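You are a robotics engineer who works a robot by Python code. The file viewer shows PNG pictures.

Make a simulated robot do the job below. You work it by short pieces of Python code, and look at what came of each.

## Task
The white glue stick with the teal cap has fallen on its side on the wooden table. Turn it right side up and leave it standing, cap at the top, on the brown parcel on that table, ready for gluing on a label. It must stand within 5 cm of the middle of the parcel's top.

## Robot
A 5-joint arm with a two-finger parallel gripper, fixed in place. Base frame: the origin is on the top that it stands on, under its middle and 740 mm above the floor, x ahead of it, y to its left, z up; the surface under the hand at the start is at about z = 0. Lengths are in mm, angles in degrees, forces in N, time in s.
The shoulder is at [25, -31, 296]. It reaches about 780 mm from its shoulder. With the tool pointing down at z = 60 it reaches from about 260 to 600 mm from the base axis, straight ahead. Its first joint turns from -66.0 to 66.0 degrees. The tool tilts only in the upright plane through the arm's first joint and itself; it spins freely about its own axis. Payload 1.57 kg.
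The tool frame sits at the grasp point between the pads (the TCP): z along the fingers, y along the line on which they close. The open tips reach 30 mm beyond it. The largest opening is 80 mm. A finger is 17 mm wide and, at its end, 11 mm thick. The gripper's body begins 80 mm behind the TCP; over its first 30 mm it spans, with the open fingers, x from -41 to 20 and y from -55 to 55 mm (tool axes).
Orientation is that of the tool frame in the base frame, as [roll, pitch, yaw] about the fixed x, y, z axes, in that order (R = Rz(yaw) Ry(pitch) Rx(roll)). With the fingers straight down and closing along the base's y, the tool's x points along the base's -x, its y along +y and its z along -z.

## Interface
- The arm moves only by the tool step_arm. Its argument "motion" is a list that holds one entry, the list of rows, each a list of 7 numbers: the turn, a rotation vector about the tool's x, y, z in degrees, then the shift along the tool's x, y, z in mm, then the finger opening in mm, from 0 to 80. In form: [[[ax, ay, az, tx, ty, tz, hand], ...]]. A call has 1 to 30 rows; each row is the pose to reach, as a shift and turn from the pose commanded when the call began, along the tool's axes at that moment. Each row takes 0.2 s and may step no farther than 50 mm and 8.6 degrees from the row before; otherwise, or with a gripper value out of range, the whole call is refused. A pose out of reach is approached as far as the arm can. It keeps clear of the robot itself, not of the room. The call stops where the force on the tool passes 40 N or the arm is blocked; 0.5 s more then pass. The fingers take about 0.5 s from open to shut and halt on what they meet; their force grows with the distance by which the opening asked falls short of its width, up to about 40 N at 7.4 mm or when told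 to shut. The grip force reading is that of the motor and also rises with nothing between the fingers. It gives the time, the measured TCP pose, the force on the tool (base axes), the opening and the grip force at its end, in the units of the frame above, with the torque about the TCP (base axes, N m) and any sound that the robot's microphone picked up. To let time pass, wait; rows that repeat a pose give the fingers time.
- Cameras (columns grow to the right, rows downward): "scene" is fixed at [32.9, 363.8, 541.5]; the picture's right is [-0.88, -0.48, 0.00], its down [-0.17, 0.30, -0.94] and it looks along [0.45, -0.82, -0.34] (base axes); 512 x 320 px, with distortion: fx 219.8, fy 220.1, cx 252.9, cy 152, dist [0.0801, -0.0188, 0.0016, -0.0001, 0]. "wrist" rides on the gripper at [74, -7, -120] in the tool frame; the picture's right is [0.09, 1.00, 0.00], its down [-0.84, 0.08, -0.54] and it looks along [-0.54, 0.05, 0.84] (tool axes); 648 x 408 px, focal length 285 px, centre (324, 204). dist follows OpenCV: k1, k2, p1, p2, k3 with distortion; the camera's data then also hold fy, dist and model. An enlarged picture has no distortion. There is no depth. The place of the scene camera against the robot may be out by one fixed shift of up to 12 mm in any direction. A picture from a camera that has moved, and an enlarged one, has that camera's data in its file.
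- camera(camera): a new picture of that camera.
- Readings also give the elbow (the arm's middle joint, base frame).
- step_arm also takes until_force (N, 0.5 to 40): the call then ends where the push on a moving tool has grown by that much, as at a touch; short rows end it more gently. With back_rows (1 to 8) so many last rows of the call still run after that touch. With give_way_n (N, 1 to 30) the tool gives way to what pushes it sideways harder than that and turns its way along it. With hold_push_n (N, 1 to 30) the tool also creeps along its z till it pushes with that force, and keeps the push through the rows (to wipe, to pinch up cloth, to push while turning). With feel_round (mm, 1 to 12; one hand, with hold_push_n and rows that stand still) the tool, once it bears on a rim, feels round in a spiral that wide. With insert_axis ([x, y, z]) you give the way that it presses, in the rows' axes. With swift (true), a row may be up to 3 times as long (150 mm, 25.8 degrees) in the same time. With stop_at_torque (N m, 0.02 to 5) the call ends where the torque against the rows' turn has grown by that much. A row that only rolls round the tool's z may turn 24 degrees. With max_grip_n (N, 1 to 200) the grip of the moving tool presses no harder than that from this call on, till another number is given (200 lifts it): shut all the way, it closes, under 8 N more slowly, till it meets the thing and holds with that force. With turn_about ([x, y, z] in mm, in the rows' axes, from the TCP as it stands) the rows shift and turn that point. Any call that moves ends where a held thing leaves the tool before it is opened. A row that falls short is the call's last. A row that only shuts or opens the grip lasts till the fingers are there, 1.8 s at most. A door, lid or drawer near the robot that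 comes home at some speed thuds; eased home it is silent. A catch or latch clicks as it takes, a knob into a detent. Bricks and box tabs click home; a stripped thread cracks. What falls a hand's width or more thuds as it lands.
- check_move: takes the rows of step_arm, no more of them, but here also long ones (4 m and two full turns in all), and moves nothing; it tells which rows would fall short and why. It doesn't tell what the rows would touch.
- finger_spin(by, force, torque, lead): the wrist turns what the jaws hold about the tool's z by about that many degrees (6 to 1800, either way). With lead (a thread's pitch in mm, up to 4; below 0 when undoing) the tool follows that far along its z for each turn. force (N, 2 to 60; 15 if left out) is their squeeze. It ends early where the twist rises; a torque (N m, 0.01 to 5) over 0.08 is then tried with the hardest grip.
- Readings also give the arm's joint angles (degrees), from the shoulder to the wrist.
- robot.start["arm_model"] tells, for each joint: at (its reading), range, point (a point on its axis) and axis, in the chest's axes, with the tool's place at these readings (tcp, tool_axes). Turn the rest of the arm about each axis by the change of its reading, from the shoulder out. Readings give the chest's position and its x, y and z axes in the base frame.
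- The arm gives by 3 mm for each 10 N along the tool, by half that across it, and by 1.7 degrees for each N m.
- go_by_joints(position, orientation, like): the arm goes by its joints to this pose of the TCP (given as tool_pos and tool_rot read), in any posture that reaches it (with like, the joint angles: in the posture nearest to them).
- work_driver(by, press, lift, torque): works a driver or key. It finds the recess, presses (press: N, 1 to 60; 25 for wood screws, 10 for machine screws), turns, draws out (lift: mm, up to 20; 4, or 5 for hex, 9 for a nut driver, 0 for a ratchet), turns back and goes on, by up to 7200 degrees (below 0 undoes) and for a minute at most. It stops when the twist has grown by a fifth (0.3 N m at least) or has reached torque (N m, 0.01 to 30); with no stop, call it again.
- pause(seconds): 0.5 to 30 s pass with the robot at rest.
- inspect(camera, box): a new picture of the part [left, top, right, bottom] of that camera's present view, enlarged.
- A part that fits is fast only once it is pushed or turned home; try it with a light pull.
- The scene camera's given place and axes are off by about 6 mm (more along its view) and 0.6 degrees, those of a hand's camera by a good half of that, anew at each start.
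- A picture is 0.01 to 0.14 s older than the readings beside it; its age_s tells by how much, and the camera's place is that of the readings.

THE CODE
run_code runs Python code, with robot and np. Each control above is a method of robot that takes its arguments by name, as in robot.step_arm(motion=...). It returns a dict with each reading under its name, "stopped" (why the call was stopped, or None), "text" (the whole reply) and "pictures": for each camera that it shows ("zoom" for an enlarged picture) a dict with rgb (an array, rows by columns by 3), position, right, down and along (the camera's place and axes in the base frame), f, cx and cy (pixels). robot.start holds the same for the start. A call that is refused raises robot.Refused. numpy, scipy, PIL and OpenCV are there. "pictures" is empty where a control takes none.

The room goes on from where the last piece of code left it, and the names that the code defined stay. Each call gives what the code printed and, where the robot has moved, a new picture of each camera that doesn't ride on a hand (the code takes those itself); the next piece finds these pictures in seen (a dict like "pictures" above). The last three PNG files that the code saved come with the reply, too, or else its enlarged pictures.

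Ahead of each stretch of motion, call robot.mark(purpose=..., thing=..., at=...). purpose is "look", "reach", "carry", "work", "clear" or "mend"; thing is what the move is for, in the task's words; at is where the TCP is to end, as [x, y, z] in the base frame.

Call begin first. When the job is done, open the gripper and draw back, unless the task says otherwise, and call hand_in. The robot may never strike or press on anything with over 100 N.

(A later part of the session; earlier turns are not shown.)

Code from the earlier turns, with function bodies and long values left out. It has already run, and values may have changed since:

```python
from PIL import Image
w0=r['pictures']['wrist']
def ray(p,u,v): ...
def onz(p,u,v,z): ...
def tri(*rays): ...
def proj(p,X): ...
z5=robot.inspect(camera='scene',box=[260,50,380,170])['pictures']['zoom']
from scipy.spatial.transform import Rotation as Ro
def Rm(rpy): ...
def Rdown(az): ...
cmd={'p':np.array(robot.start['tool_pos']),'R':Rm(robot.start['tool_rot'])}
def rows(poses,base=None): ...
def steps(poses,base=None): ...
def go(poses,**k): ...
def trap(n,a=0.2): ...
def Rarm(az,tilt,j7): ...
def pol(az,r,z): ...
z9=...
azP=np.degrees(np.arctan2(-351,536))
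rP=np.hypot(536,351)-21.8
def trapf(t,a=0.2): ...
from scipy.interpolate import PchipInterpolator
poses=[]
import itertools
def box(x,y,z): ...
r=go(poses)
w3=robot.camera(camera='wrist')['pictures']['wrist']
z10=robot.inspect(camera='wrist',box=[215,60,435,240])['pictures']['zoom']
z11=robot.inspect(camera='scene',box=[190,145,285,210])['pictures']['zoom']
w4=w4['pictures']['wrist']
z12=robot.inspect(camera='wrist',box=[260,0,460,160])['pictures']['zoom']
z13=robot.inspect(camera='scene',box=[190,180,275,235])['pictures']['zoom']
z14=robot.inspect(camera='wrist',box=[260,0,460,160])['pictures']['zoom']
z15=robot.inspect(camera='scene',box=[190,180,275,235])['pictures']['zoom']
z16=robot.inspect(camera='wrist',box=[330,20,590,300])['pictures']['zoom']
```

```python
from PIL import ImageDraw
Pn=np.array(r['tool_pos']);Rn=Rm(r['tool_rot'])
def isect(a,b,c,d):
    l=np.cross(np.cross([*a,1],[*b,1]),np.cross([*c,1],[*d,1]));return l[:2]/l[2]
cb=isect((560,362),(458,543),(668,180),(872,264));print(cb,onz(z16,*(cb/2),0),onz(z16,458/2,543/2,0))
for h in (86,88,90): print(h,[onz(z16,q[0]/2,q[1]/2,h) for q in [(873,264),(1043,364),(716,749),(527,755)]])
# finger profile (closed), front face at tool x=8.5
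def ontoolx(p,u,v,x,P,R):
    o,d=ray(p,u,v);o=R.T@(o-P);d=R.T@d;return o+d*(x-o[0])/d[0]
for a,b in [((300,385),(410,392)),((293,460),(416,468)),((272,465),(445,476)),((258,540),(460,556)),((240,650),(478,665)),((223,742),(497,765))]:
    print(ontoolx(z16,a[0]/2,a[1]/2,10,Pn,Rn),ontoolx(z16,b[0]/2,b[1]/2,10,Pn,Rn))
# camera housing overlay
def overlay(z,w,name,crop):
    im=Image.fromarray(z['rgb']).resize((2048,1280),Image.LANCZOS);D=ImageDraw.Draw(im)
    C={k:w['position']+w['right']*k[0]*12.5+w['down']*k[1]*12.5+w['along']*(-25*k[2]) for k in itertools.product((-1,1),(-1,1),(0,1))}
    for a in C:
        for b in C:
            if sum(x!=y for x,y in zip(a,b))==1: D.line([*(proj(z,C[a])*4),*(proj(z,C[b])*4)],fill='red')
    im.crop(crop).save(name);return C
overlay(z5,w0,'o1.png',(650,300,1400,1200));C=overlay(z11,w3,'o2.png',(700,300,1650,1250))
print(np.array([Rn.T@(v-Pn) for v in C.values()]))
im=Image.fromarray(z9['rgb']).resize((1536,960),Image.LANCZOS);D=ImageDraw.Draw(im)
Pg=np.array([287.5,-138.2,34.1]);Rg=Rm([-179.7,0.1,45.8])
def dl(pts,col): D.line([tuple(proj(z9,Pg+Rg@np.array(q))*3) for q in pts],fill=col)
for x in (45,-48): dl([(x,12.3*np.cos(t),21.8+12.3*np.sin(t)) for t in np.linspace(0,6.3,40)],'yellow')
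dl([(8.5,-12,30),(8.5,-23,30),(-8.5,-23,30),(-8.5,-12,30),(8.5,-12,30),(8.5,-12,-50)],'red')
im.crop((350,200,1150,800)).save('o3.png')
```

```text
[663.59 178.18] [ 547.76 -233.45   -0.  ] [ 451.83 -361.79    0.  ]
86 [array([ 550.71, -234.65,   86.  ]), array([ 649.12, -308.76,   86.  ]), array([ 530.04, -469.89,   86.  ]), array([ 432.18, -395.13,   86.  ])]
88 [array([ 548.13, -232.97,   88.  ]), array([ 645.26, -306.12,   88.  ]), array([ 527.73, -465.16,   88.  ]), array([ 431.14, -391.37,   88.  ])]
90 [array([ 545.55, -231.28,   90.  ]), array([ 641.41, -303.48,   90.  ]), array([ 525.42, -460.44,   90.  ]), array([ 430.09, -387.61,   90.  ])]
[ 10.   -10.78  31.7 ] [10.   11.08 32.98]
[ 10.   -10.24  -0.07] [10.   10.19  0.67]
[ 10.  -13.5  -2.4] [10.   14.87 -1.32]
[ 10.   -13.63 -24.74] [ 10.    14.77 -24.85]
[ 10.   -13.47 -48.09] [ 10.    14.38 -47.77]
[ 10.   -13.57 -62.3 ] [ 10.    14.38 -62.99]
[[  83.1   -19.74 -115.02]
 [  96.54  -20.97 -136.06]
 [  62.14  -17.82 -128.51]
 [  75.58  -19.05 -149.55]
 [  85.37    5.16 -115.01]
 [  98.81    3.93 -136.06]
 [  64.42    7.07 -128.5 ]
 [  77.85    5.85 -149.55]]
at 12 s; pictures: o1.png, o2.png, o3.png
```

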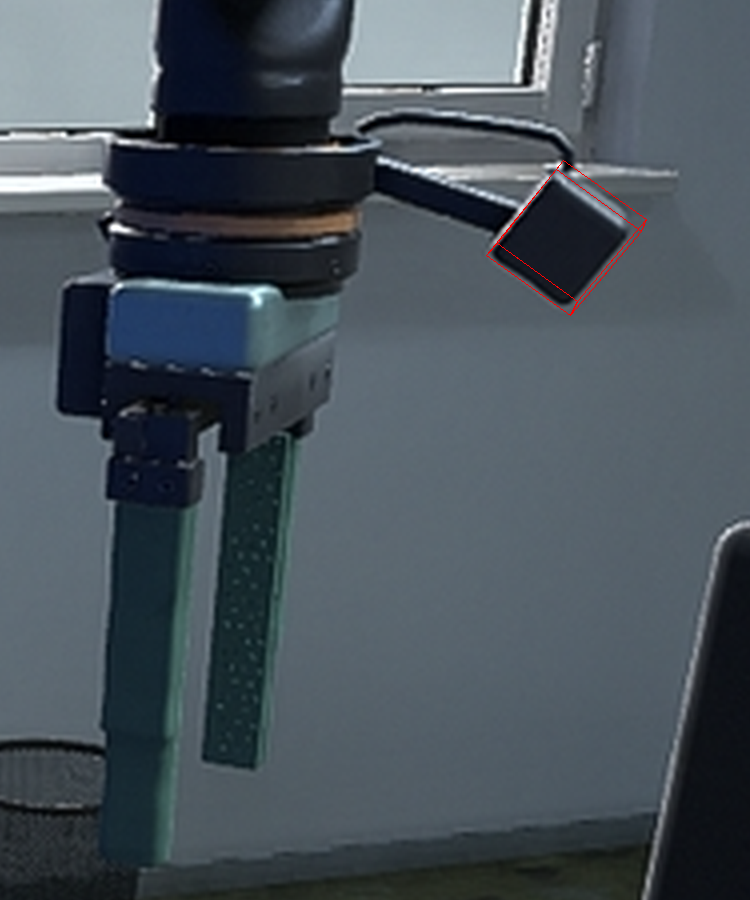

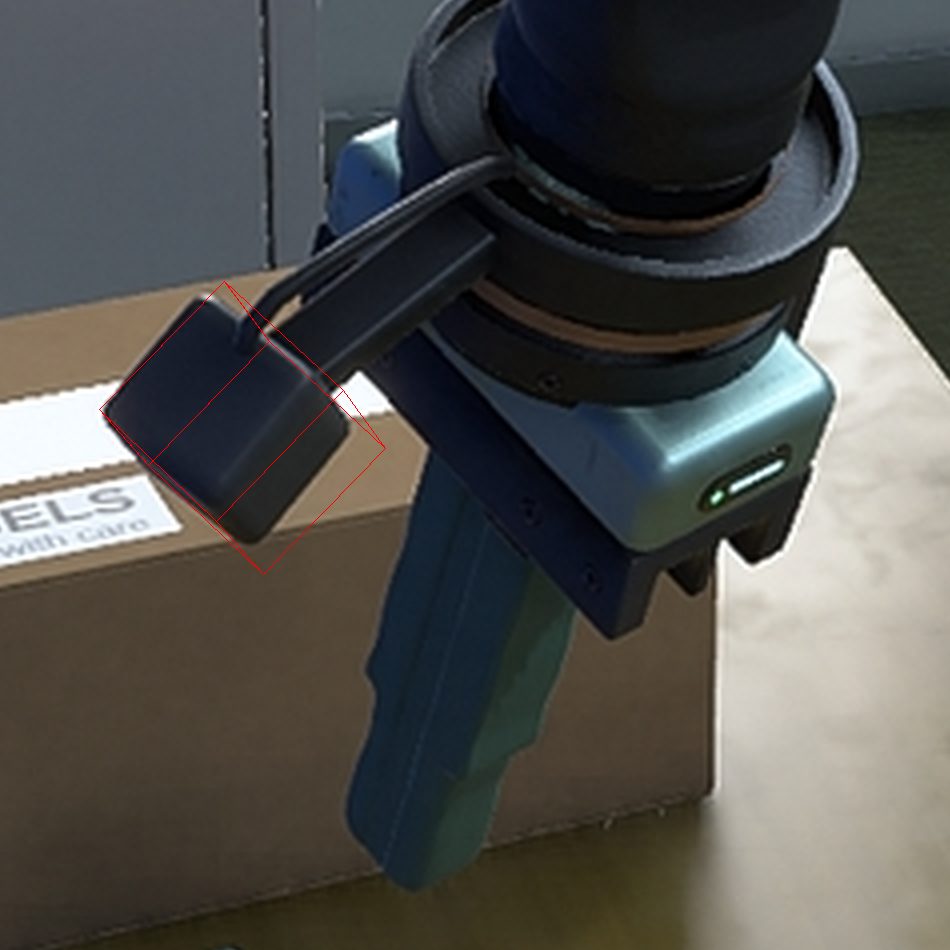

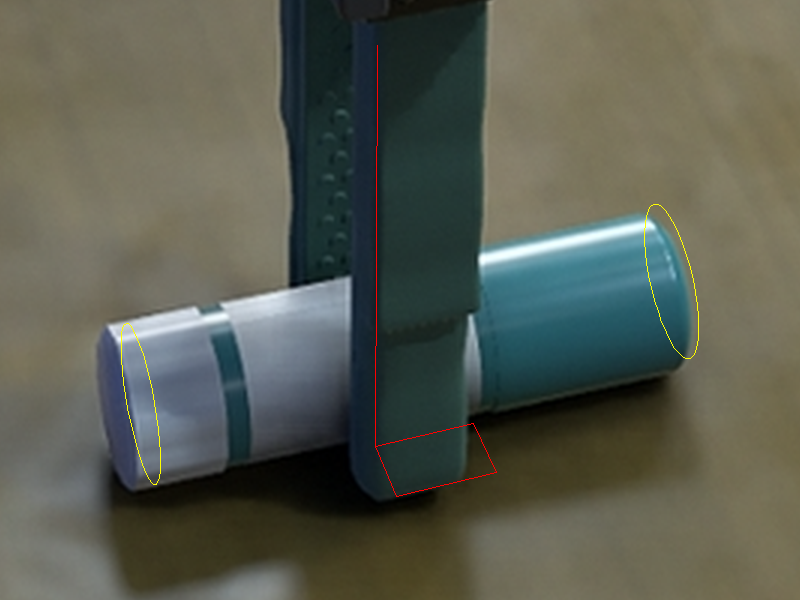

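```python
a=np.array([np.cos(np.radians(61.4)),np.sin(np.radians(61.4)),0]);g2=np.array([539.6,-190.7,0])-22*a;g2[2]=31
az1=np.degrees(np.arctan2(g2[1],g2[0]));r1=np.hypot(*g2[:2]);j1=180+az1-61.4
pa=cmd['p'].copy();azA=np.degrees(np.arctan2(pa[1],pa[0]));rA=np.hypot(*pa[:2]);thA=np.degrees(np.arccos(-cmd['R'][2,2]));jA=80.2
print(g2,az1,r1,j1,np.degrees(Ro.from_matrix(Rarm(azA,thA,jA).T@cmd['R']).magnitude()))
poses=[(pol(azA+(az1-azA)*s,rA+(r1-rA)*s,pa[2]+(126-pa[2])*s*s),Rarm(azA+(az1-azA)*s,thA*(1-s),jA+(j1-jA)*s),38) for s in trap(9,0.3)]
print(steps(poses),robot.check_move(motion=[rows(poses+[(g2,Rdown(61.4),38)])])['text'])
robot.mark(purpose='mend',thing='white glue stick with the teal cap, which slipped from the fingers',at=g2.tolist())
r=go(poses)
w5=robot.camera(camera='wrist')['pictures']['wrist'];Image.fromarray(w5['rgb']).save('w5.png')
z17=robot.inspect(camera='wrist',box=[240,70,450,230])['pictures']['zoom'];Image.fromarray(z17['rgb']).resize((1296,816),Image.LANCZOS).save('z17.png')
z18=robot.inspect(camera='scene',box=[190,170,275,230])['pictures']['zoom'];Image.fromarray(z18['rgb']).resize((1024,640),Image.LANCZOS).save('z18.png')
```

```text
[ 529.07 -210.02   31.  ] -21.650768767735123 569.2278418895654 96.94923123226488 0.12468210743260151
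(np.float64(24.697788538112096), np.float64(4.0987521634949955)) every row is in reach
clock: 14.4
tool_pos: [529.6, -210.9, 125.2]
tool_rot: [-179.8, 0.1, 61.4]
contact_force: [1.0, -0.2, 0.3]
moment: [0.01, -0.01, -0.03]
gripper_width: 38.0
finger_force: 0.1
joint angles: [21.7, 59.4, 0.0, 47.7, 0.0, 73.1, 96.8]
elbow: [253.9, -100.5, 406.1]
joints allow a turn about the tool's z of: [70.0, -260.0]
chest position: [-0.2, 0.1, 296.2]
chest axes: [[1.0, 0.0, 0.0], [0.0, 1.0, 0.0], [0.0, 0.0, 1.0]]
at 14 s; pictures: scene, w5.png, z17.png, z18.png
```

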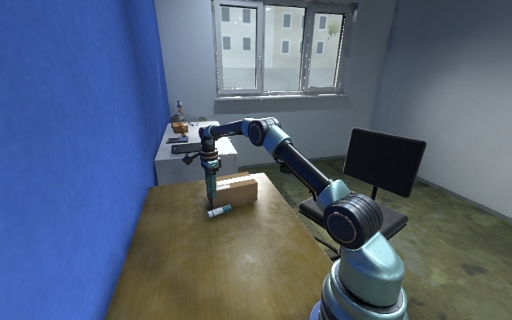

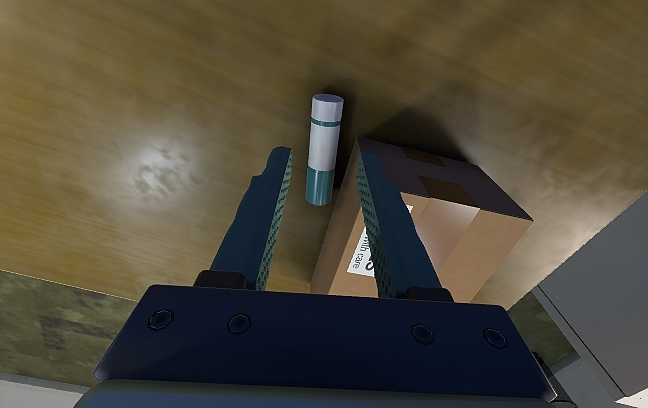

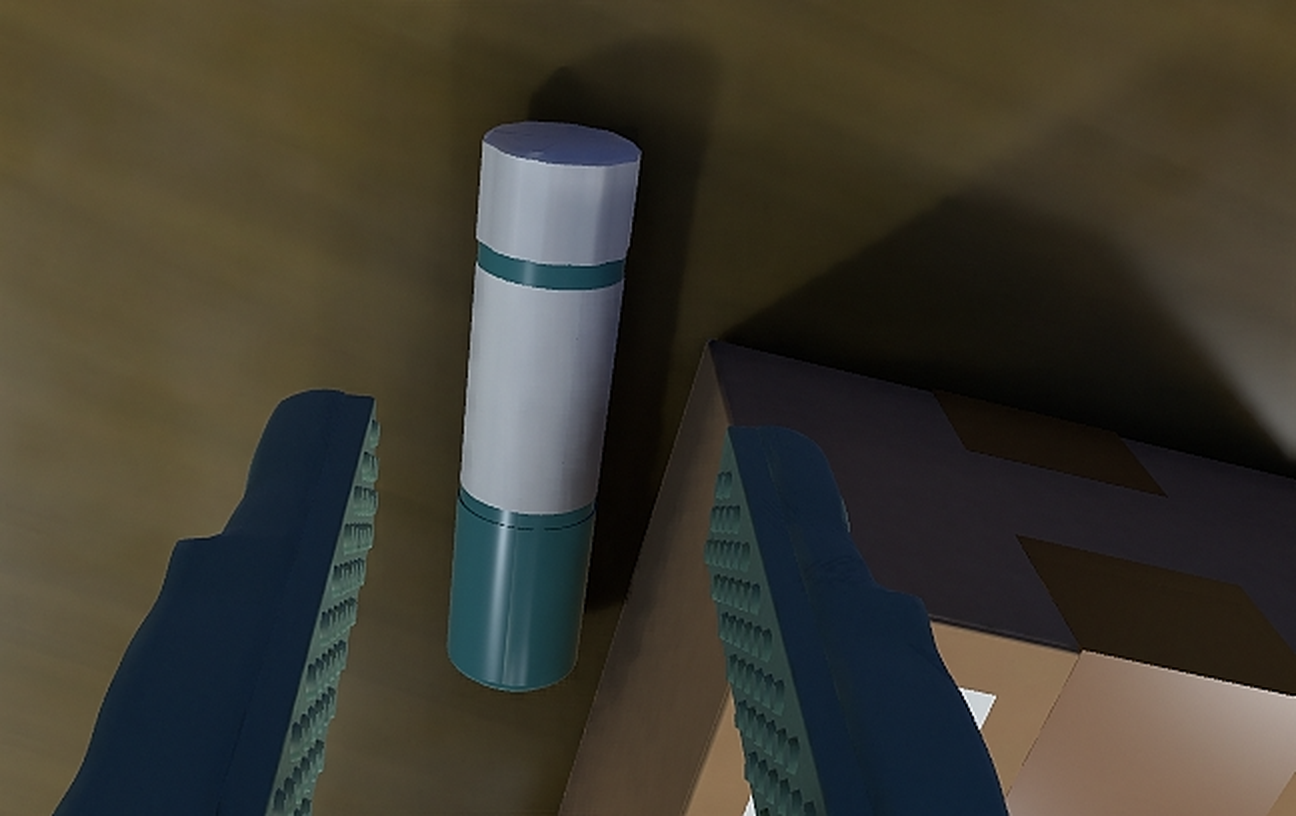

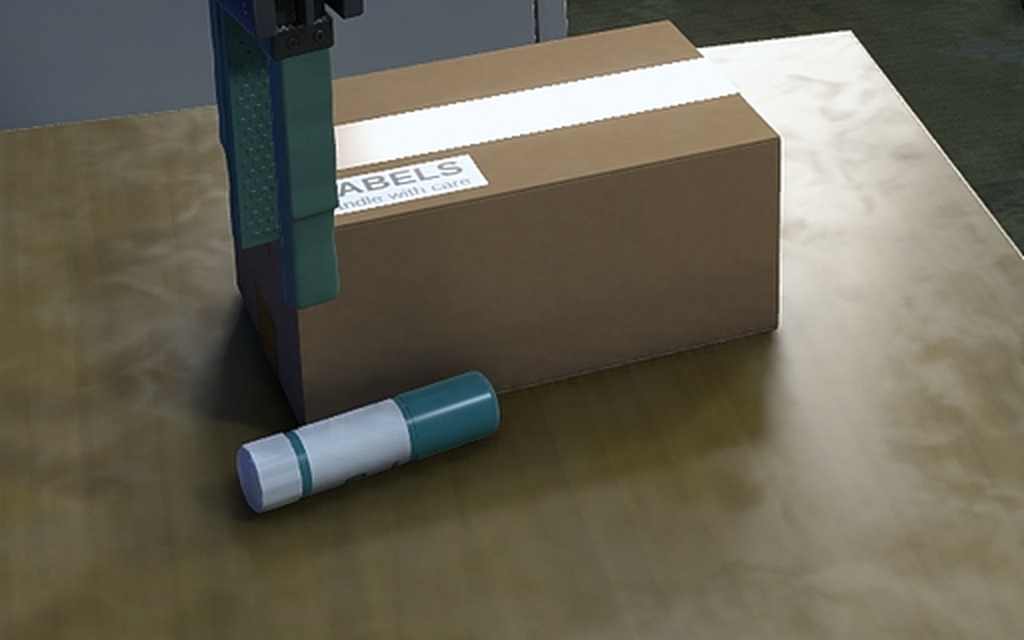

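```python
P=np.array(r['tool_pos']);R=Rm(r['tool_rot'])
T=lambda X:R.T@(X-P)
h=lambda q:(q[0]/2,q[1]/2)
for n,a_,b_ in [('bot',(483,137),(641,151)),('ring',(477,240),(628,253)),('seam',(460,484),(596,496)),('top',(447,648),(577,660))]:
    A=onz(z17,*h(a_),12.3);B=onz(z17,*h(b_),12.3);print(n,(A+B)/2,np.linalg.norm(A-B),T((A+B)/2))
print('corner bot',onz(z17,*h((712,341)),0),T(onz(z17,*h((712,341)),0)))
ct=isect((935,621),(1296,695),(727,690),(686,815));print('corner top',ct,onz(z17,*h(ct),88),T(onz(z17,*h(ct),88)))
print(tri(ray(z17,*h(ct)),ray(z16,*h((873,264)))),tri(ray(z17,*h((712,341))),ray(z16,*h(cb))))
print('face',T(onz(z17,*h((560,815)),0)),'side',T(onz(z17,*h((1296,477)),0)))
for q in [(374,398),(375,524),(730,427),(705,553)]: print('tip',T(onz(z17,*h(q),P[2]-30)))
```

```text
bot [ 540.67 -192.35   12.3 ] 24.48236941888379 [ 21.78   1.23 112.86]
ring [ 533.13 -206.27   12.3 ] 24.28344106665534 [  5.95   1.28 112.89]
seam [ 512.39 -243.88   12.3 ] 24.051283481385994 [-37.     1.07 112.96]
top [ 496.02 -273.78   12.3 ] 24.653409620078065 [-71.08   1.01 113.02]
corner bot [ 550.88 -235.69    0.  ] [-11.36  30.99 125.11]
corner top [761.31 585.4 ] [ 548.79 -234.79   88.  ] [-11.72  28.41  37.12]
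(array([ 548.91, -234.17,   87.66]), [np.float64(0.7182114125661037), np.float64(0.7182114125660604)]) (array([ 550.9 , -236.29,   -3.75]), [np.float64(0.751424122105006), np.float64(0.7514241221049691)])
face [-117.97   14.86  125.35] side [-26.99 141.94 124.75]
tip [ 11.3  -19.47  30.05]
tip [ -4.06 -18.9   30.07]
tip [11.56 19.9  29.91]
tip [-4.24 19.54 29.94]
at 14 s; pictures: none, as the robot has not moved
```

```python
p0=cmd['p'].copy();g2=p0+Rdown(61.4)@np.array([-3.5,0.3,0]);g2[2]=32
robot.mark(purpose='mend',thing='white glue stick with the teal cap, which slipped from the fingers',at=g2.tolist())
poses=[(p0+(g2-p0)*np.array([min(1,3*s),min(1,3*s),s]),Rdown(61.3),34) for s in np.linspace(0,1,13)[1:]]
r=go(poses,until_force=4)
z19=robot.inspect(camera='wrist',box=[240,100,450,290])['pictures']['zoom'];Image.fromarray(z19['rgb']).resize((1296,816),Image.LANCZOS).save('z19.png')
z20=robot.inspect(camera='scene',box=[190,180,260,230])['pictures']['zoom'];Image.fromarray(z20['rgb']).resize((1024,640),Image.LANCZOS).save('z20.png')
```

```text
clock: 18.6
tool_pos: [528.0, -210.8, 32.2]
tool_rot: [-179.8, 0.1, 61.4]
contact_force: [0.5, -0.4, 0.8]
moment: [-0.02, 0.0, -0.01]
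gripper_width: 34.2
finger_force: 0.1
joint angles: [21.9, 69.3, 0.0, 48.0, 0.0, 62.8, 96.7]
elbow: [269.3, -109.5, 363.8]
joints allow a turn about the tool's z of: [70.0, -260.0]
chest position: [-0.2, 0.1, 296.2]
chest axes: [[1.0, 0.0, 0.0], [0.0, 1.0, 0.0], [0.0, 0.0, 1.0]]
at 19 s; pictures: scene, z19.png, z20.png
```

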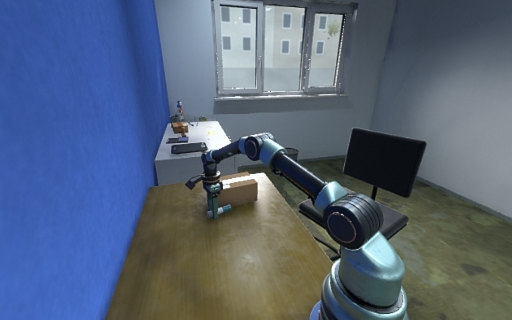

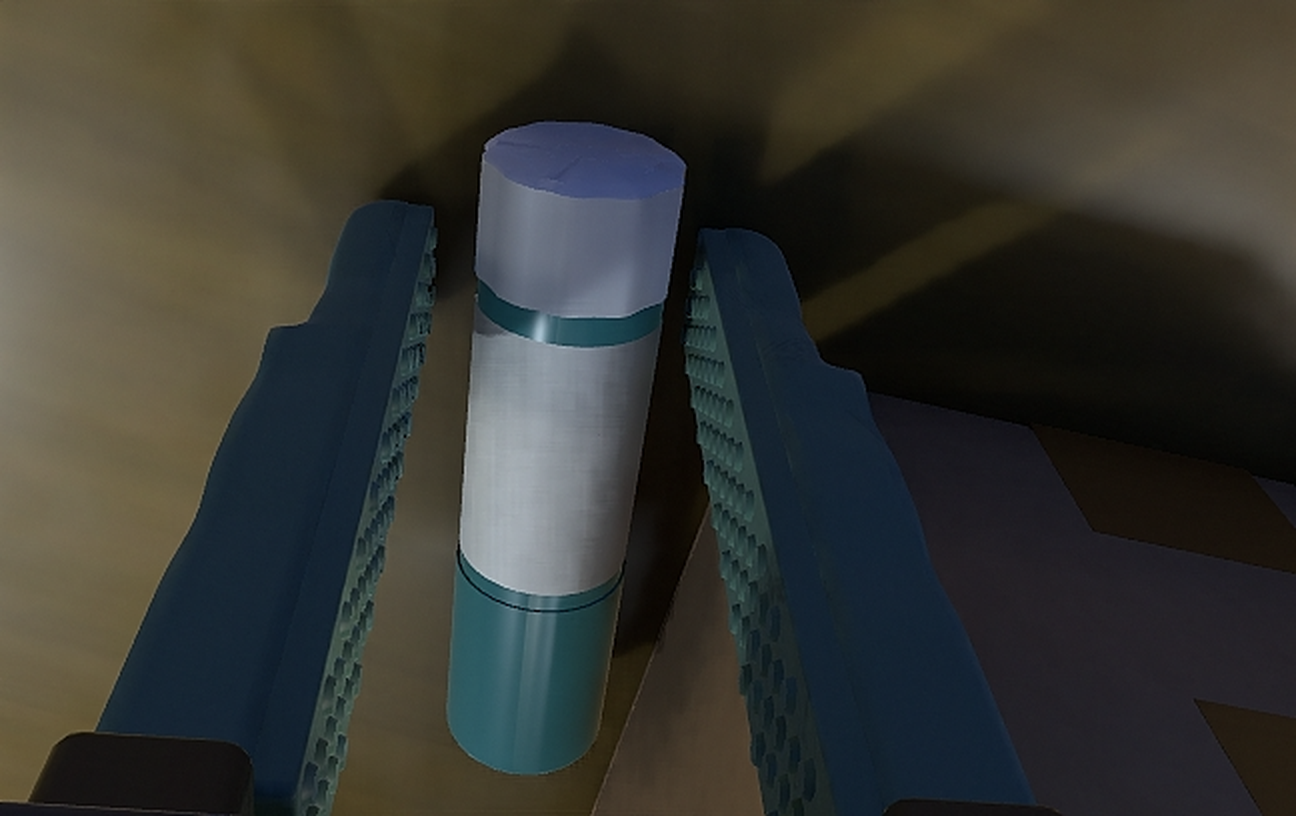

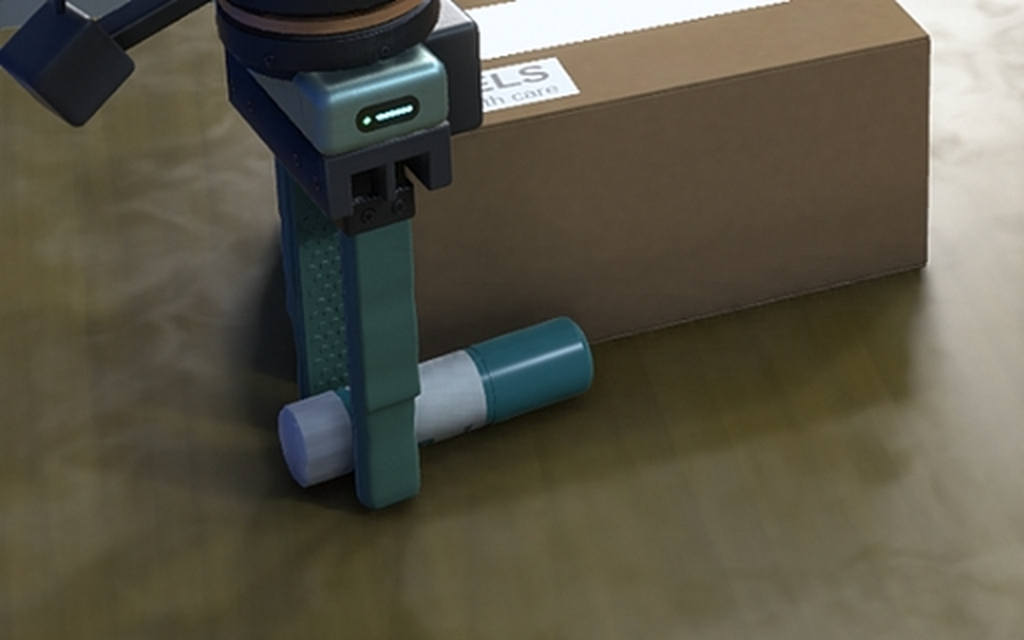

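```python
g3=cmd['p']+Rdown(61.3)@np.array([-0.7,0.5,1.0])
r=go([(g3,Rdown(61.3),0)],max_grip_n=30)
Pg2=np.array(r['tool_pos']);Rg2=Rm(r['tool_rot'])
BOX=[240,100,450,290]
za=robot.inspect(camera='wrist',box=BOX)['pictures']['zoom']
if 21<r['gripper_width']<26:
    robot.mark(purpose='carry',thing='white glue stick with the teal cap, to the brown parcel',at=[522,-339,110])
    up=Rdown(61.3)@np.array([0,-6,-30.])
    r=go([(g3+up*s,Rdown(61.3),0) for s in trap(5,0.4)])
zb=robot.inspect(camera='wrist',box=BOX)['pictures']['zoom']
Image.fromarray(np.hstack([za['rgb'][:,120:450],zb['rgb'][:,120:450]])).resize((1320,816),Image.LANCZOS).save('ab.png')
z21=robot.inspect(camera='scene',box=[190,180,260,230])['pictures']['zoom'];Image.fromarray(z21['rgb']).resize((1024,640),Image.LANCZOS).save('z21.png')
```

```text
clock: 19.6
tool_pos: [529.4, -212.0, 30.8]
tool_rot: [-179.9, 0.1, 61.4]
contact_force: [0.3, -0.2, 1.1]
moment: [-0.04, 0.02, 0.0]
gripper_width: 23.5
finger_force: 28.1
joint angles: [22.0, 69.7, 0.0, 47.4, 0.0, 63.0, 96.6]
elbow: [267.9, -109.5, 362.1]
joints allow a turn about the tool's z of: [70.0, -260.0]
chest position: [-0.2, 0.1, 296.2]
chest axes: [[1.0, 0.0, 0.0], [0.0, 1.0, 0.0], [0.0, 0.0, 1.0]]
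clock: 20.9
tool_pos: [521.3, -210.6, 61.3]
tool_rot: [-179.9, 0.1, 61.4]
contact_force: [0.7, 0.4, -0.7]
moment: [0.0, 0.01, 0.0]
gripper_width: 23.5
finger_force: 27.5
joint angles: [22.0, 63.7, 0.0, 52.4, 0.0, 64.0, 96.6]
elbow: [259.9, -107.2, 387.3]
joints allow a turn about the tool's z of: [70.0, -260.0]
chest position: [-0.2, 0.1, 296.2]
chest axes: [[1.0, 0.0, 0.0], [0.0, 1.0, 0.0], [0.0, 0.0, 1.0]]
at 21 s; pictures: scene, ab.png, z21.png
```

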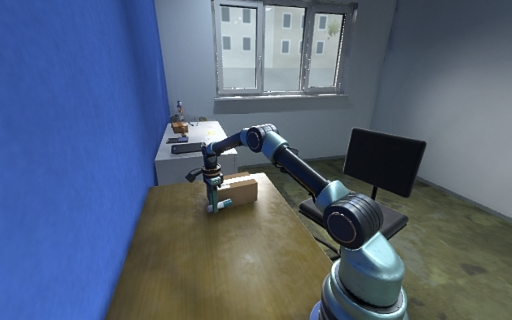

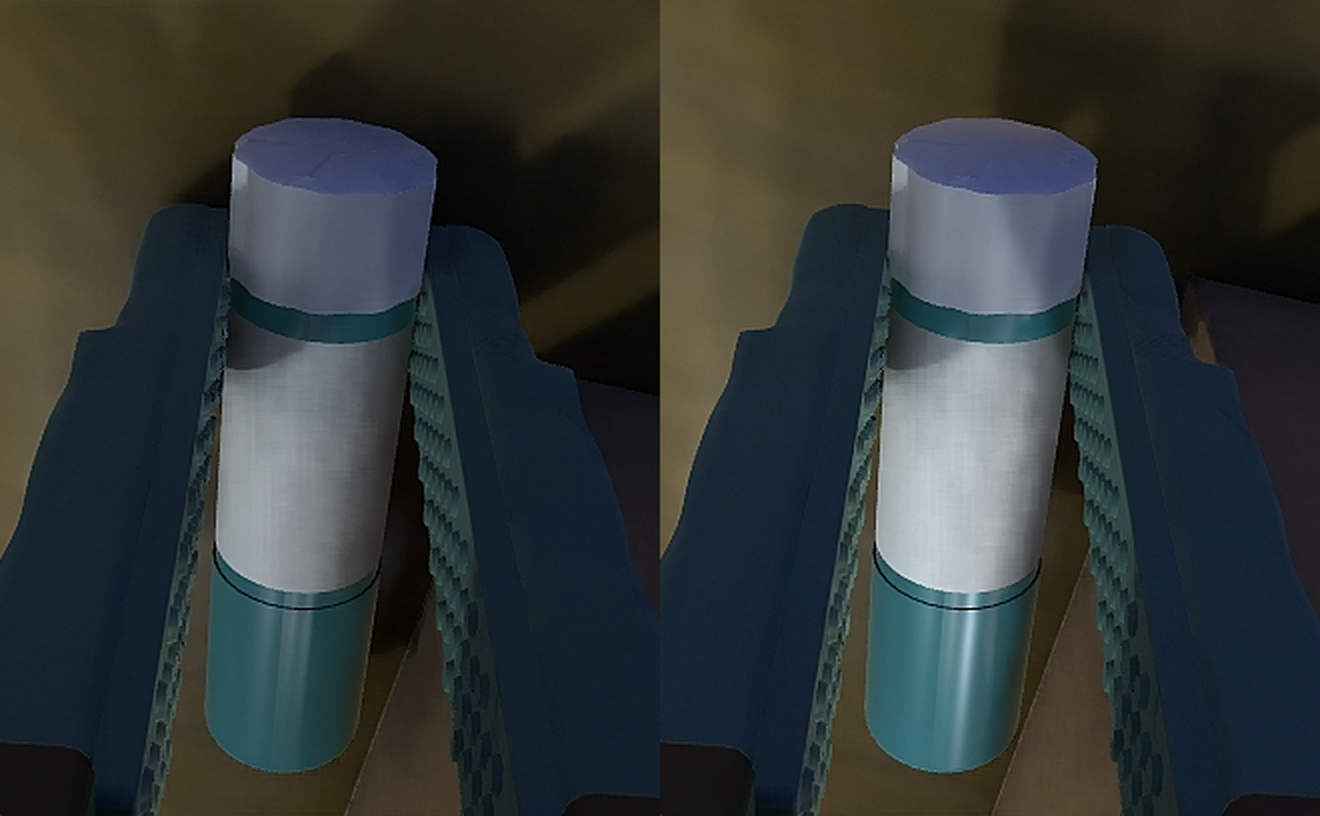

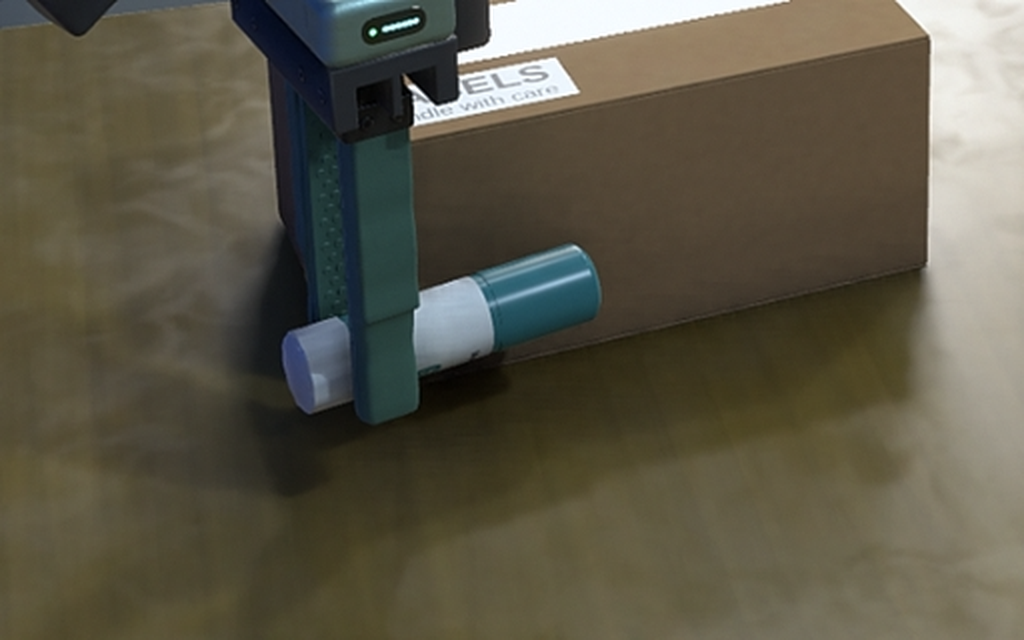

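```python
A=onz(za,120+233/2,154/2,12.2);B=onz(za,120+438/2,162/2,12.2);print('bottom in tool',Rg2.T@((A+B)/2-Pg2))
pa=cmd['p'].copy();az0=np.degrees(np.arctan2(pa[1],pa[0]));r0=np.hypot(*pa[:2]);j0=180+az0-61.3
pc=np.array([538,-350,44.]);azP=np.degrees(np.arctan2(pc[1],pc[0]));rP=np.hypot(*pc[:2])-18.6
u=np.array([97,-73.3,0.]);u/=np.linalg.norm(u);Rp=np.c_[u,np.cross([0,0,1],u),[0,0,1]]
parts={'stick':box((-74,23),(-13,13),(6,31)),'fing':box((-10,10),(-27,27),(-80,30)),'cam':box((55,100),(-25,12),(-155,-110)),'body':box((-41,20),(-55,55),(-130,-80))}
N=26;poses=[]
zf=PchipInterpolator([-1,0,1,4,8,14,20,26,27],[pa[2],pa[2],pa[2]+7,115,146,152,147,132,132])
for i in range(1,N+1):
    s=float(trapf((i-3)/(N-3),0.22));s2=float(trapf((i-5)/(N-5),0.3))
    az=az0+(azP-az0)*s2
    poses.append((pol(az,r0+(rP-r0)*s2,float(zf(i))),Rarm(az,90*s,j0*(1-s)),0))
print(steps(poses))
for p,Rr,_ in poses:
    o=[]
    for n,b in parts.items():
        W=p+b@Rr.T;d=np.linalg.norm(np.maximum(np.abs((W-pc)@Rp)-[61,99,44],0),axis=1).min();o.append(f'{n} z{W[:,2].min():.0f} d{d:.0f}')
    w=p-215*Rr[:,2]
    print(p.round(),'wrist',round(np.hypot(*w[:2])),round(w[2]),o)
print(robot.check_move(motion=[rows(poses+[(pol(azP,rP,106),Rarm(azP,90,0),0),(pol(azP,rP-70,170),Rarm(azP,90,0),0)])])['text'])
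```

```text
bottom in tool [22.5  -0.32 18.56]
(np.float64(18.265949491544816), np.float64(7.2643683424787575))
[ 522. -211.   68.] wrist 564 283 ['stick z37 d11', 'fing z38 d7', 'cam z178 d112', 'body z148 d60']
[ 522. -211.   82.] wrist 564 297 ['stick z51 d11', 'fing z52 d7', 'cam z192 d123', 'body z162 d74']
[ 522. -211.  100.] wrist 564 315 ['stick z69 d11', 'fing z70 d7', 'cam z210 d139', 'body z180 d92']
[ 522. -211.  115.] wrist 562 330 ['stick z84 d10', 'fing z85 d7', 'cam z225 d153', 'body z194 d107']
[ 522. -211.  125.] wrist 556 340 ['stick z94 d10', 'fing z94 d10', 'cam z235 d163', 'body z203 d118']
[ 523. -212.  135.] wrist 547 349 ['stick z103 d17', 'fing z103 d19', 'cam z243 d173', 'body z210 d129']
[ 523. -214.  142.] wrist 535 355 ['stick z109 d25', 'fing z109 d28', 'cam z247 d180', 'body z214 d137']
[ 523. -217.  146.] wrist 520 356 ['stick z112 d28', 'fing z111 d33', 'cam z246 d184', 'body z212 d141']
[ 524. -222.  148.] wrist 504 353 ['stick z113 d31', 'fing z111 d35', 'cam z239 d185', 'body z207 d142']
[ 524. -228.  149.] wrist 490 348 ['stick z113 d32', 'fing z111 d35', 'cam z230 d183', 'body z201 d141']
[ 525. -235.  150.] wrist 476 341 ['stick z113 d32', 'fing z111 d32', 'cam z220 d180', 'body z194 d137']
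[ 525. -244.  151.] wrist 464 333 ['stick z113 d31', 'fing z111 d29', 'cam z207 d175', 'body z188 d133']
[ 526. -252.  152.] wrist 452 322 ['stick z113 d27', 'fing z111 d25', 'cam z193 d169', 'body z181 d128']
[ 526. -261.  152.] wrist 442 311 ['stick z113 d25', 'fing z111 d23', 'cam z178 d161', 'body z174 d123']
[ 526. -270.  152.] wrist 433 297 ['stick z112 d24', 'fing z112 d24', 'cam z161 d152', 'body z167 d116']
[ 526. -279.  151.] wrist 425 282 ['stick z112 d24', 'fing z113 d25', 'cam z145 d143', 'body z160 d107']
[ 526. -287.  150.] wrist 418 266 ['stick z112 d24', 'fing z114 d26', 'cam z128 d132', 'body z153 d98']
[ 526. -296.  149.] wrist 413 248 ['stick z112 d24', 'fing z116 d28', 'cam z112 d121', 'body z147 d89']
[ 525. -305.  148.] wrist 409 230 ['stick z112 d24', 'fing z118 d30', 'cam z96 d110', 'body z141 d80']
[ 525. -314.  147.] wrist 406 211 ['stick z113 d25', 'fing z121 d33', 'cam z82 d99', 'body z136 d72']
[ 524. -322.  145.] wrist 405 191 ['stick z114 d26', 'fing z123 d35', 'cam z68 d88', 'body z131 d63']
[ 524. -328.  142.] wrist 405 172 ['stick z113 d25', 'fing z124 d36', 'cam z56 d79', 'body z125 d56']
[ 523. -333.  139.] wrist 406 155 ['stick z112 d24', 'fing z124 d36', 'cam z46 d73', 'body z120 d50']
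[ 523. -337.  135.] wrist 407 143 ['stick z111 d23', 'fing z123 d35', 'cam z38 d69', 'body z116 d45']
[ 522. -339.  133.] wrist 408 135 ['stick z110 d22', 'fing z122 d34', 'cam z34 d66', 'body z113 d42']
[ 522. -340.  132.] wrist 408 132 ['stick z109 d21', 'fing z122 d34', 'cam z32 d66', 'body z112 d41']
every row is in reach
at 21 s; pictures: scene
```

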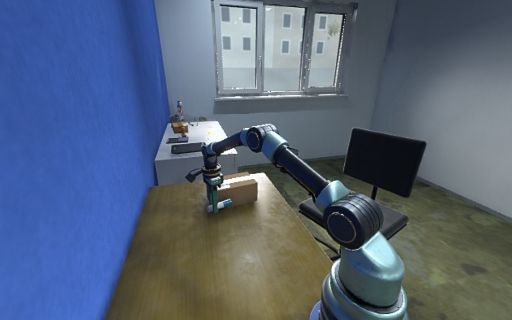

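```python
robot.mark(purpose='carry',thing='white glue stick with the teal cap, to the brown parcel',at=pol(azP,rP,109).tolist())
r=go(poses)
w6=robot.camera(camera='wrist')['pictures']['wrist'];Image.fromarray(w6['rgb']).save('w6.png')
zc=robot.inspect(camera='wrist',box=BOX)['pictures']['zoom']
Image.fromarray(np.hstack([za['rgb'][:,120:450],zc['rgb'][:,120:450]])).resize((1320,816),Image.LANCZOS).save('ac.png')
z22=robot.inspect(camera='scene',box=[190,140,310,230])['pictures']['zoom'];Image.fromarray(z22['rgb']).resize((1024,640),Image.LANCZOS).save('z22.png')
print(Rm(r['tool_rot']).round(3).tolist())
```

```text
clock: 26.3
tool_pos: [521.6, -338.9, 132.8]
tool_rot: [113.1, 89.6, 79.9]
contact_force: [-0.4, -0.5, -1.5]
moment: [0.0, 0.02, 0.0]
gripper_width: 23.5
finger_force: 27.9
joint angles: [33.0, 59.7, 0.0, 98.8, 0.0, -68.4, 0.3]
elbow: [229.3, -149.4, 405.1]
joints allow a turn about the tool's z of: [170.0, -170.0]
chest position: [-0.2, 0.1, 296.2]
chest axes: [[1.0, 0.0, 0.0], [0.0, 1.0, 0.0], [0.0, 0.0, 1.0]]
[[0.001, 0.548, 0.837], [0.007, 0.837, -0.548], [-1.0, 0.006, -0.003]]
at 26 s; pictures: scene, w6.png, ac.png, z22.png
```

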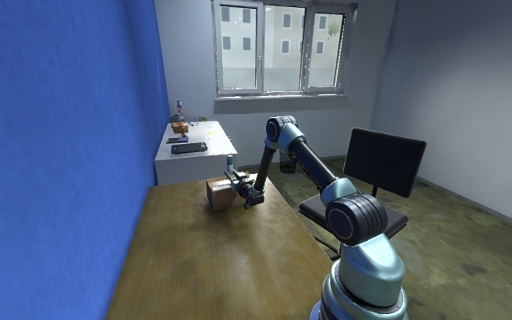

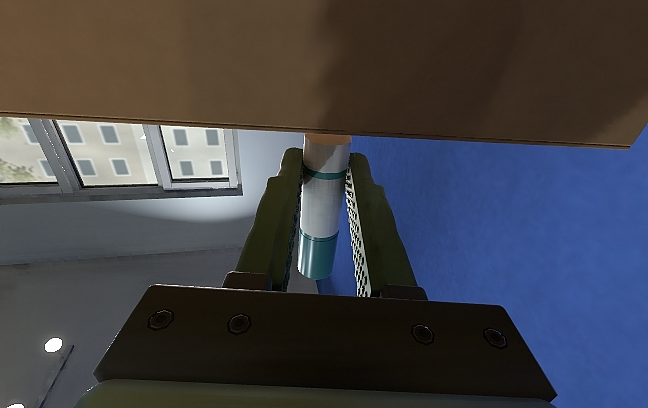

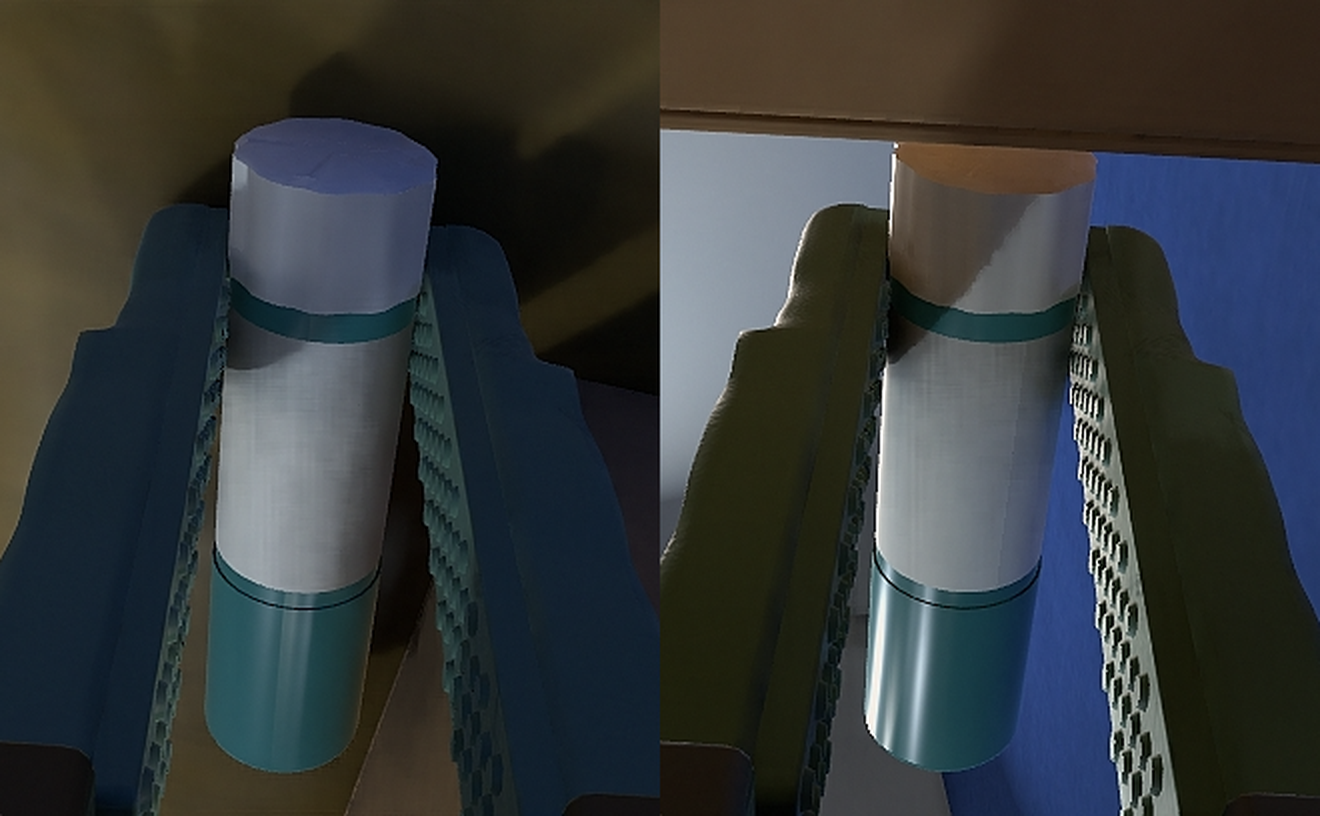

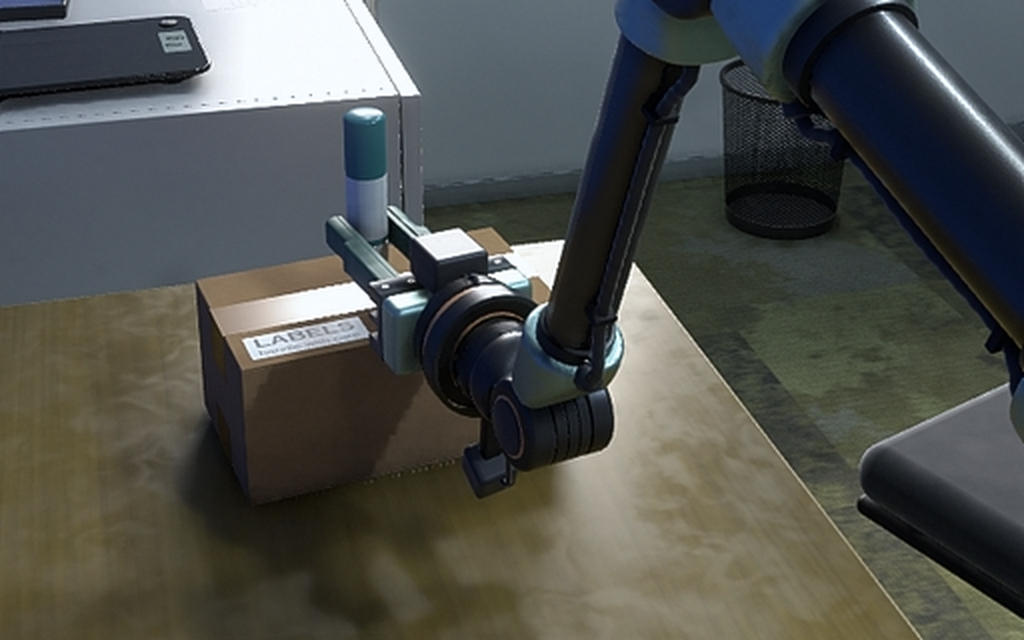

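```python
RL=Rarm(azP,90,0)
zs=[128,123.5,119,115.5,113]+list(np.arange(112,103.9,-1.0))
r=go([(pol(azP,rP,z),RL,0) for z in zs],until_force=2.5)
zd=robot.inspect(camera='wrist',box=BOX)['pictures']['zoom']
Image.fromarray(np.hstack([zc['rgb'][:,120:450],zd['rgb'][:,120:450]])).resize((1320,816),Image.LANCZOS).save('cd.png')
z23=robot.inspect(camera='scene',box=[195,150,285,220])['pictures']['zoom'];Image.fromarray(z23['rgb']).resize((1024,640),Image.LANCZOS).save('z23.png')
```

```text
clock: 28.8
tool_pos: [523.3, -339.2, 113.2]
tool_rot: [96.9, 89.6, 64.0]
contact_force: [-0.1, 1.0, 0.0]
moment: [-0.04, -0.02, -0.04]
gripper_width: 23.5
finger_force: 27.3
joint angles: [32.9, 64.1, 0.0, 95.8, 0.0, -69.8, 0.3]
elbow: [239.5, -152.4, 386.7]
joints allow a turn about the tool's z of: [170.0, -170.0]
chest position: [-0.2, 0.1, 296.2]
chest axes: [[1.0, 0.0, 0.0], [0.0, 1.0, 0.0], [0.0, 0.0, 1.0]]
stopped in row 10: the force on the tool changed by as much as was asked; the commanded pose now lies on the row's line, as far along as the tool got
at 29 s; pictures: scene, cd.png, z23.png
```

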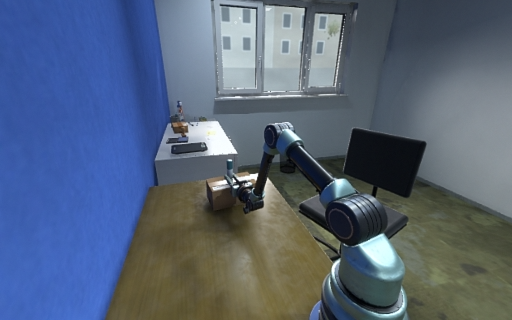

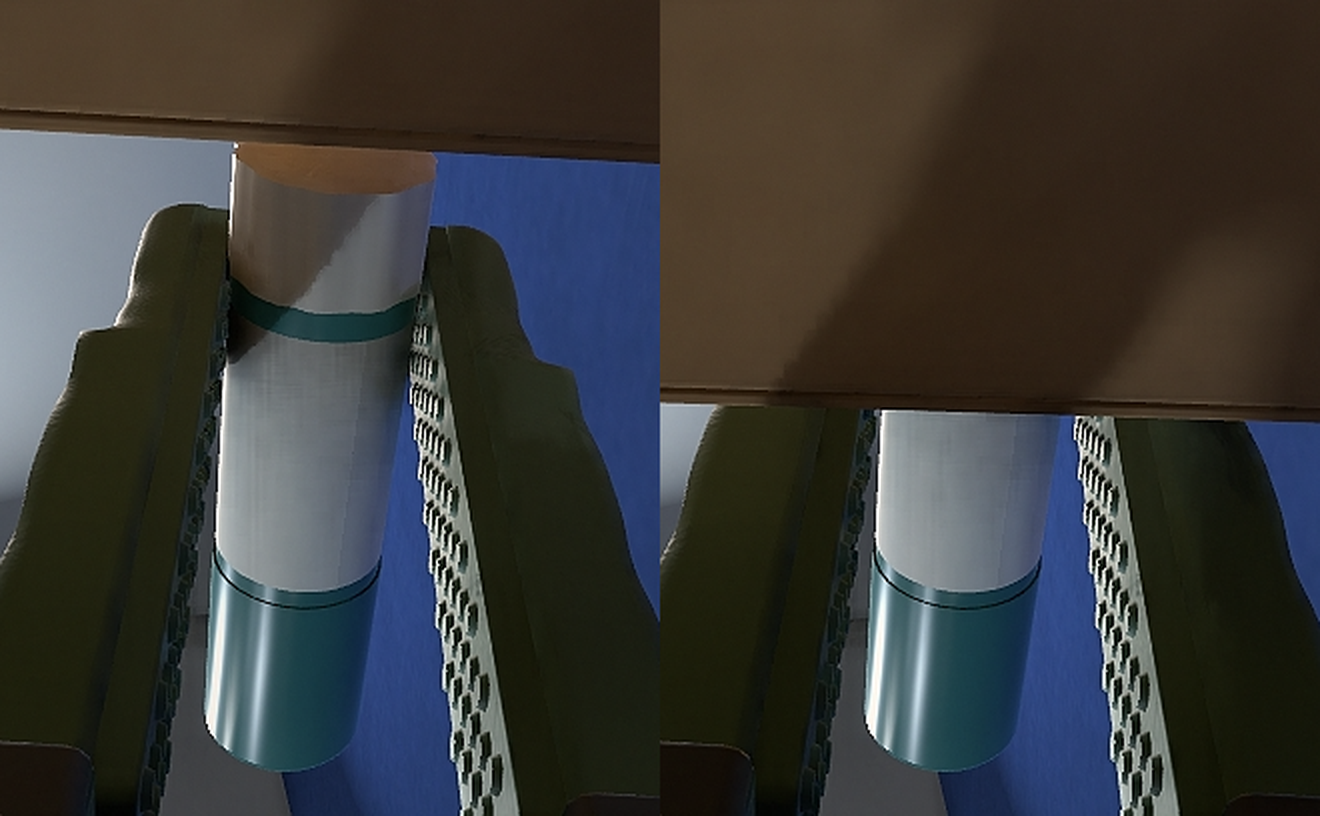

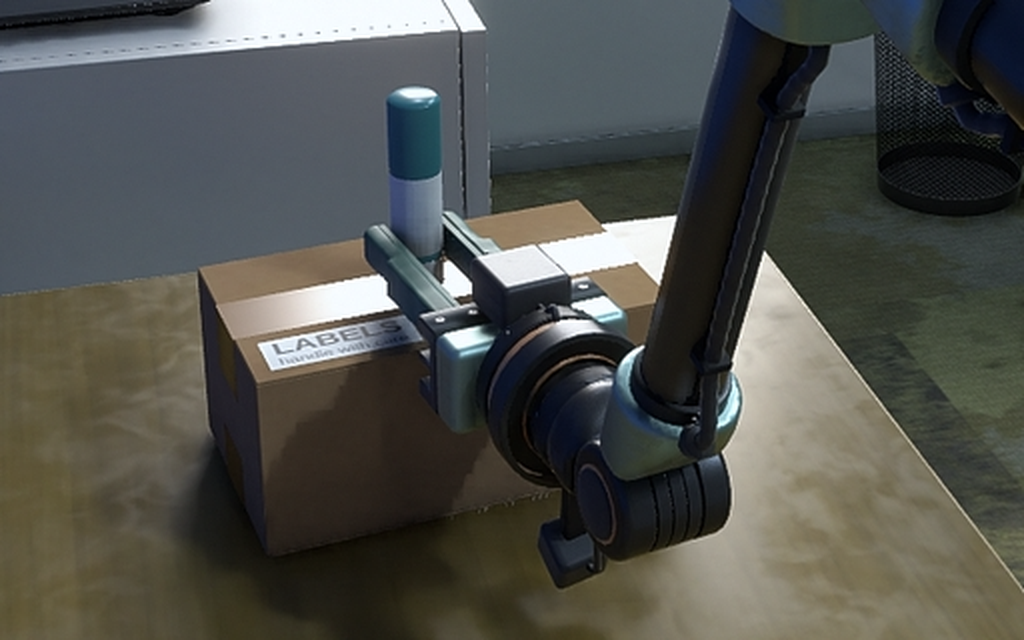

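```python
P=np.array(r['tool_pos']);R=Rm(r['tool_rot'])
z24=robot.inspect(camera='scene',box=[212,156,252,192])['pictures']['zoom']
im=Image.fromarray(z24['rgb']).resize((1536,960),Image.LANCZOS);im.save('z24raw.png')
S=P+R@np.array([0,0,18.6]);print('axis',S)
o,d=ray(z23,413/2,95/2);t=((S-o)[:2]@d[:2])/(d[:2]@d[:2]);print('cap top',o+t*d)
print([onz(z23,*h(q),89) for q in [(256,383),(198,268),(579,200)]])
# height of the parcel's near top edge from the two wrist views
def edge_plane(z,a,b):
    o,d1=ray(z,*a);_,d2=ray(z,*b);n=np.cross(d1,d2);return o,n/np.linalg.norm(n)
o1,n1=edge_plane(zc,(120,130/2),(450,163/2));o2,d2=ray(zd,120+165,413/2)
print('edge',o2+d2*((o1-o2)@n1)/(d2@n1))
print('corner',tri(ray(w6,631,149),ray(z16,*h((873,264))),ray(z17,*h(ct))))
```

```text
axis [ 538.92 -349.3   113.18]
cap top [ 540.65 -348.07  187.42]
[array([ 551.62, -237.71,   89.  ]), array([ 645.95, -310.82,   89.  ]), array([ 522.62, -467.68,   89.  ])]
edge [ 490.85 -320.82   87.79]
corner (array([ 550.27, -236.81,   85.76]), [np.float64(2.5054248445341867), np.float64(2.065965246643325), np.float64(1.7558572857977723)])
at 29 s; pictures: z24raw.png
```

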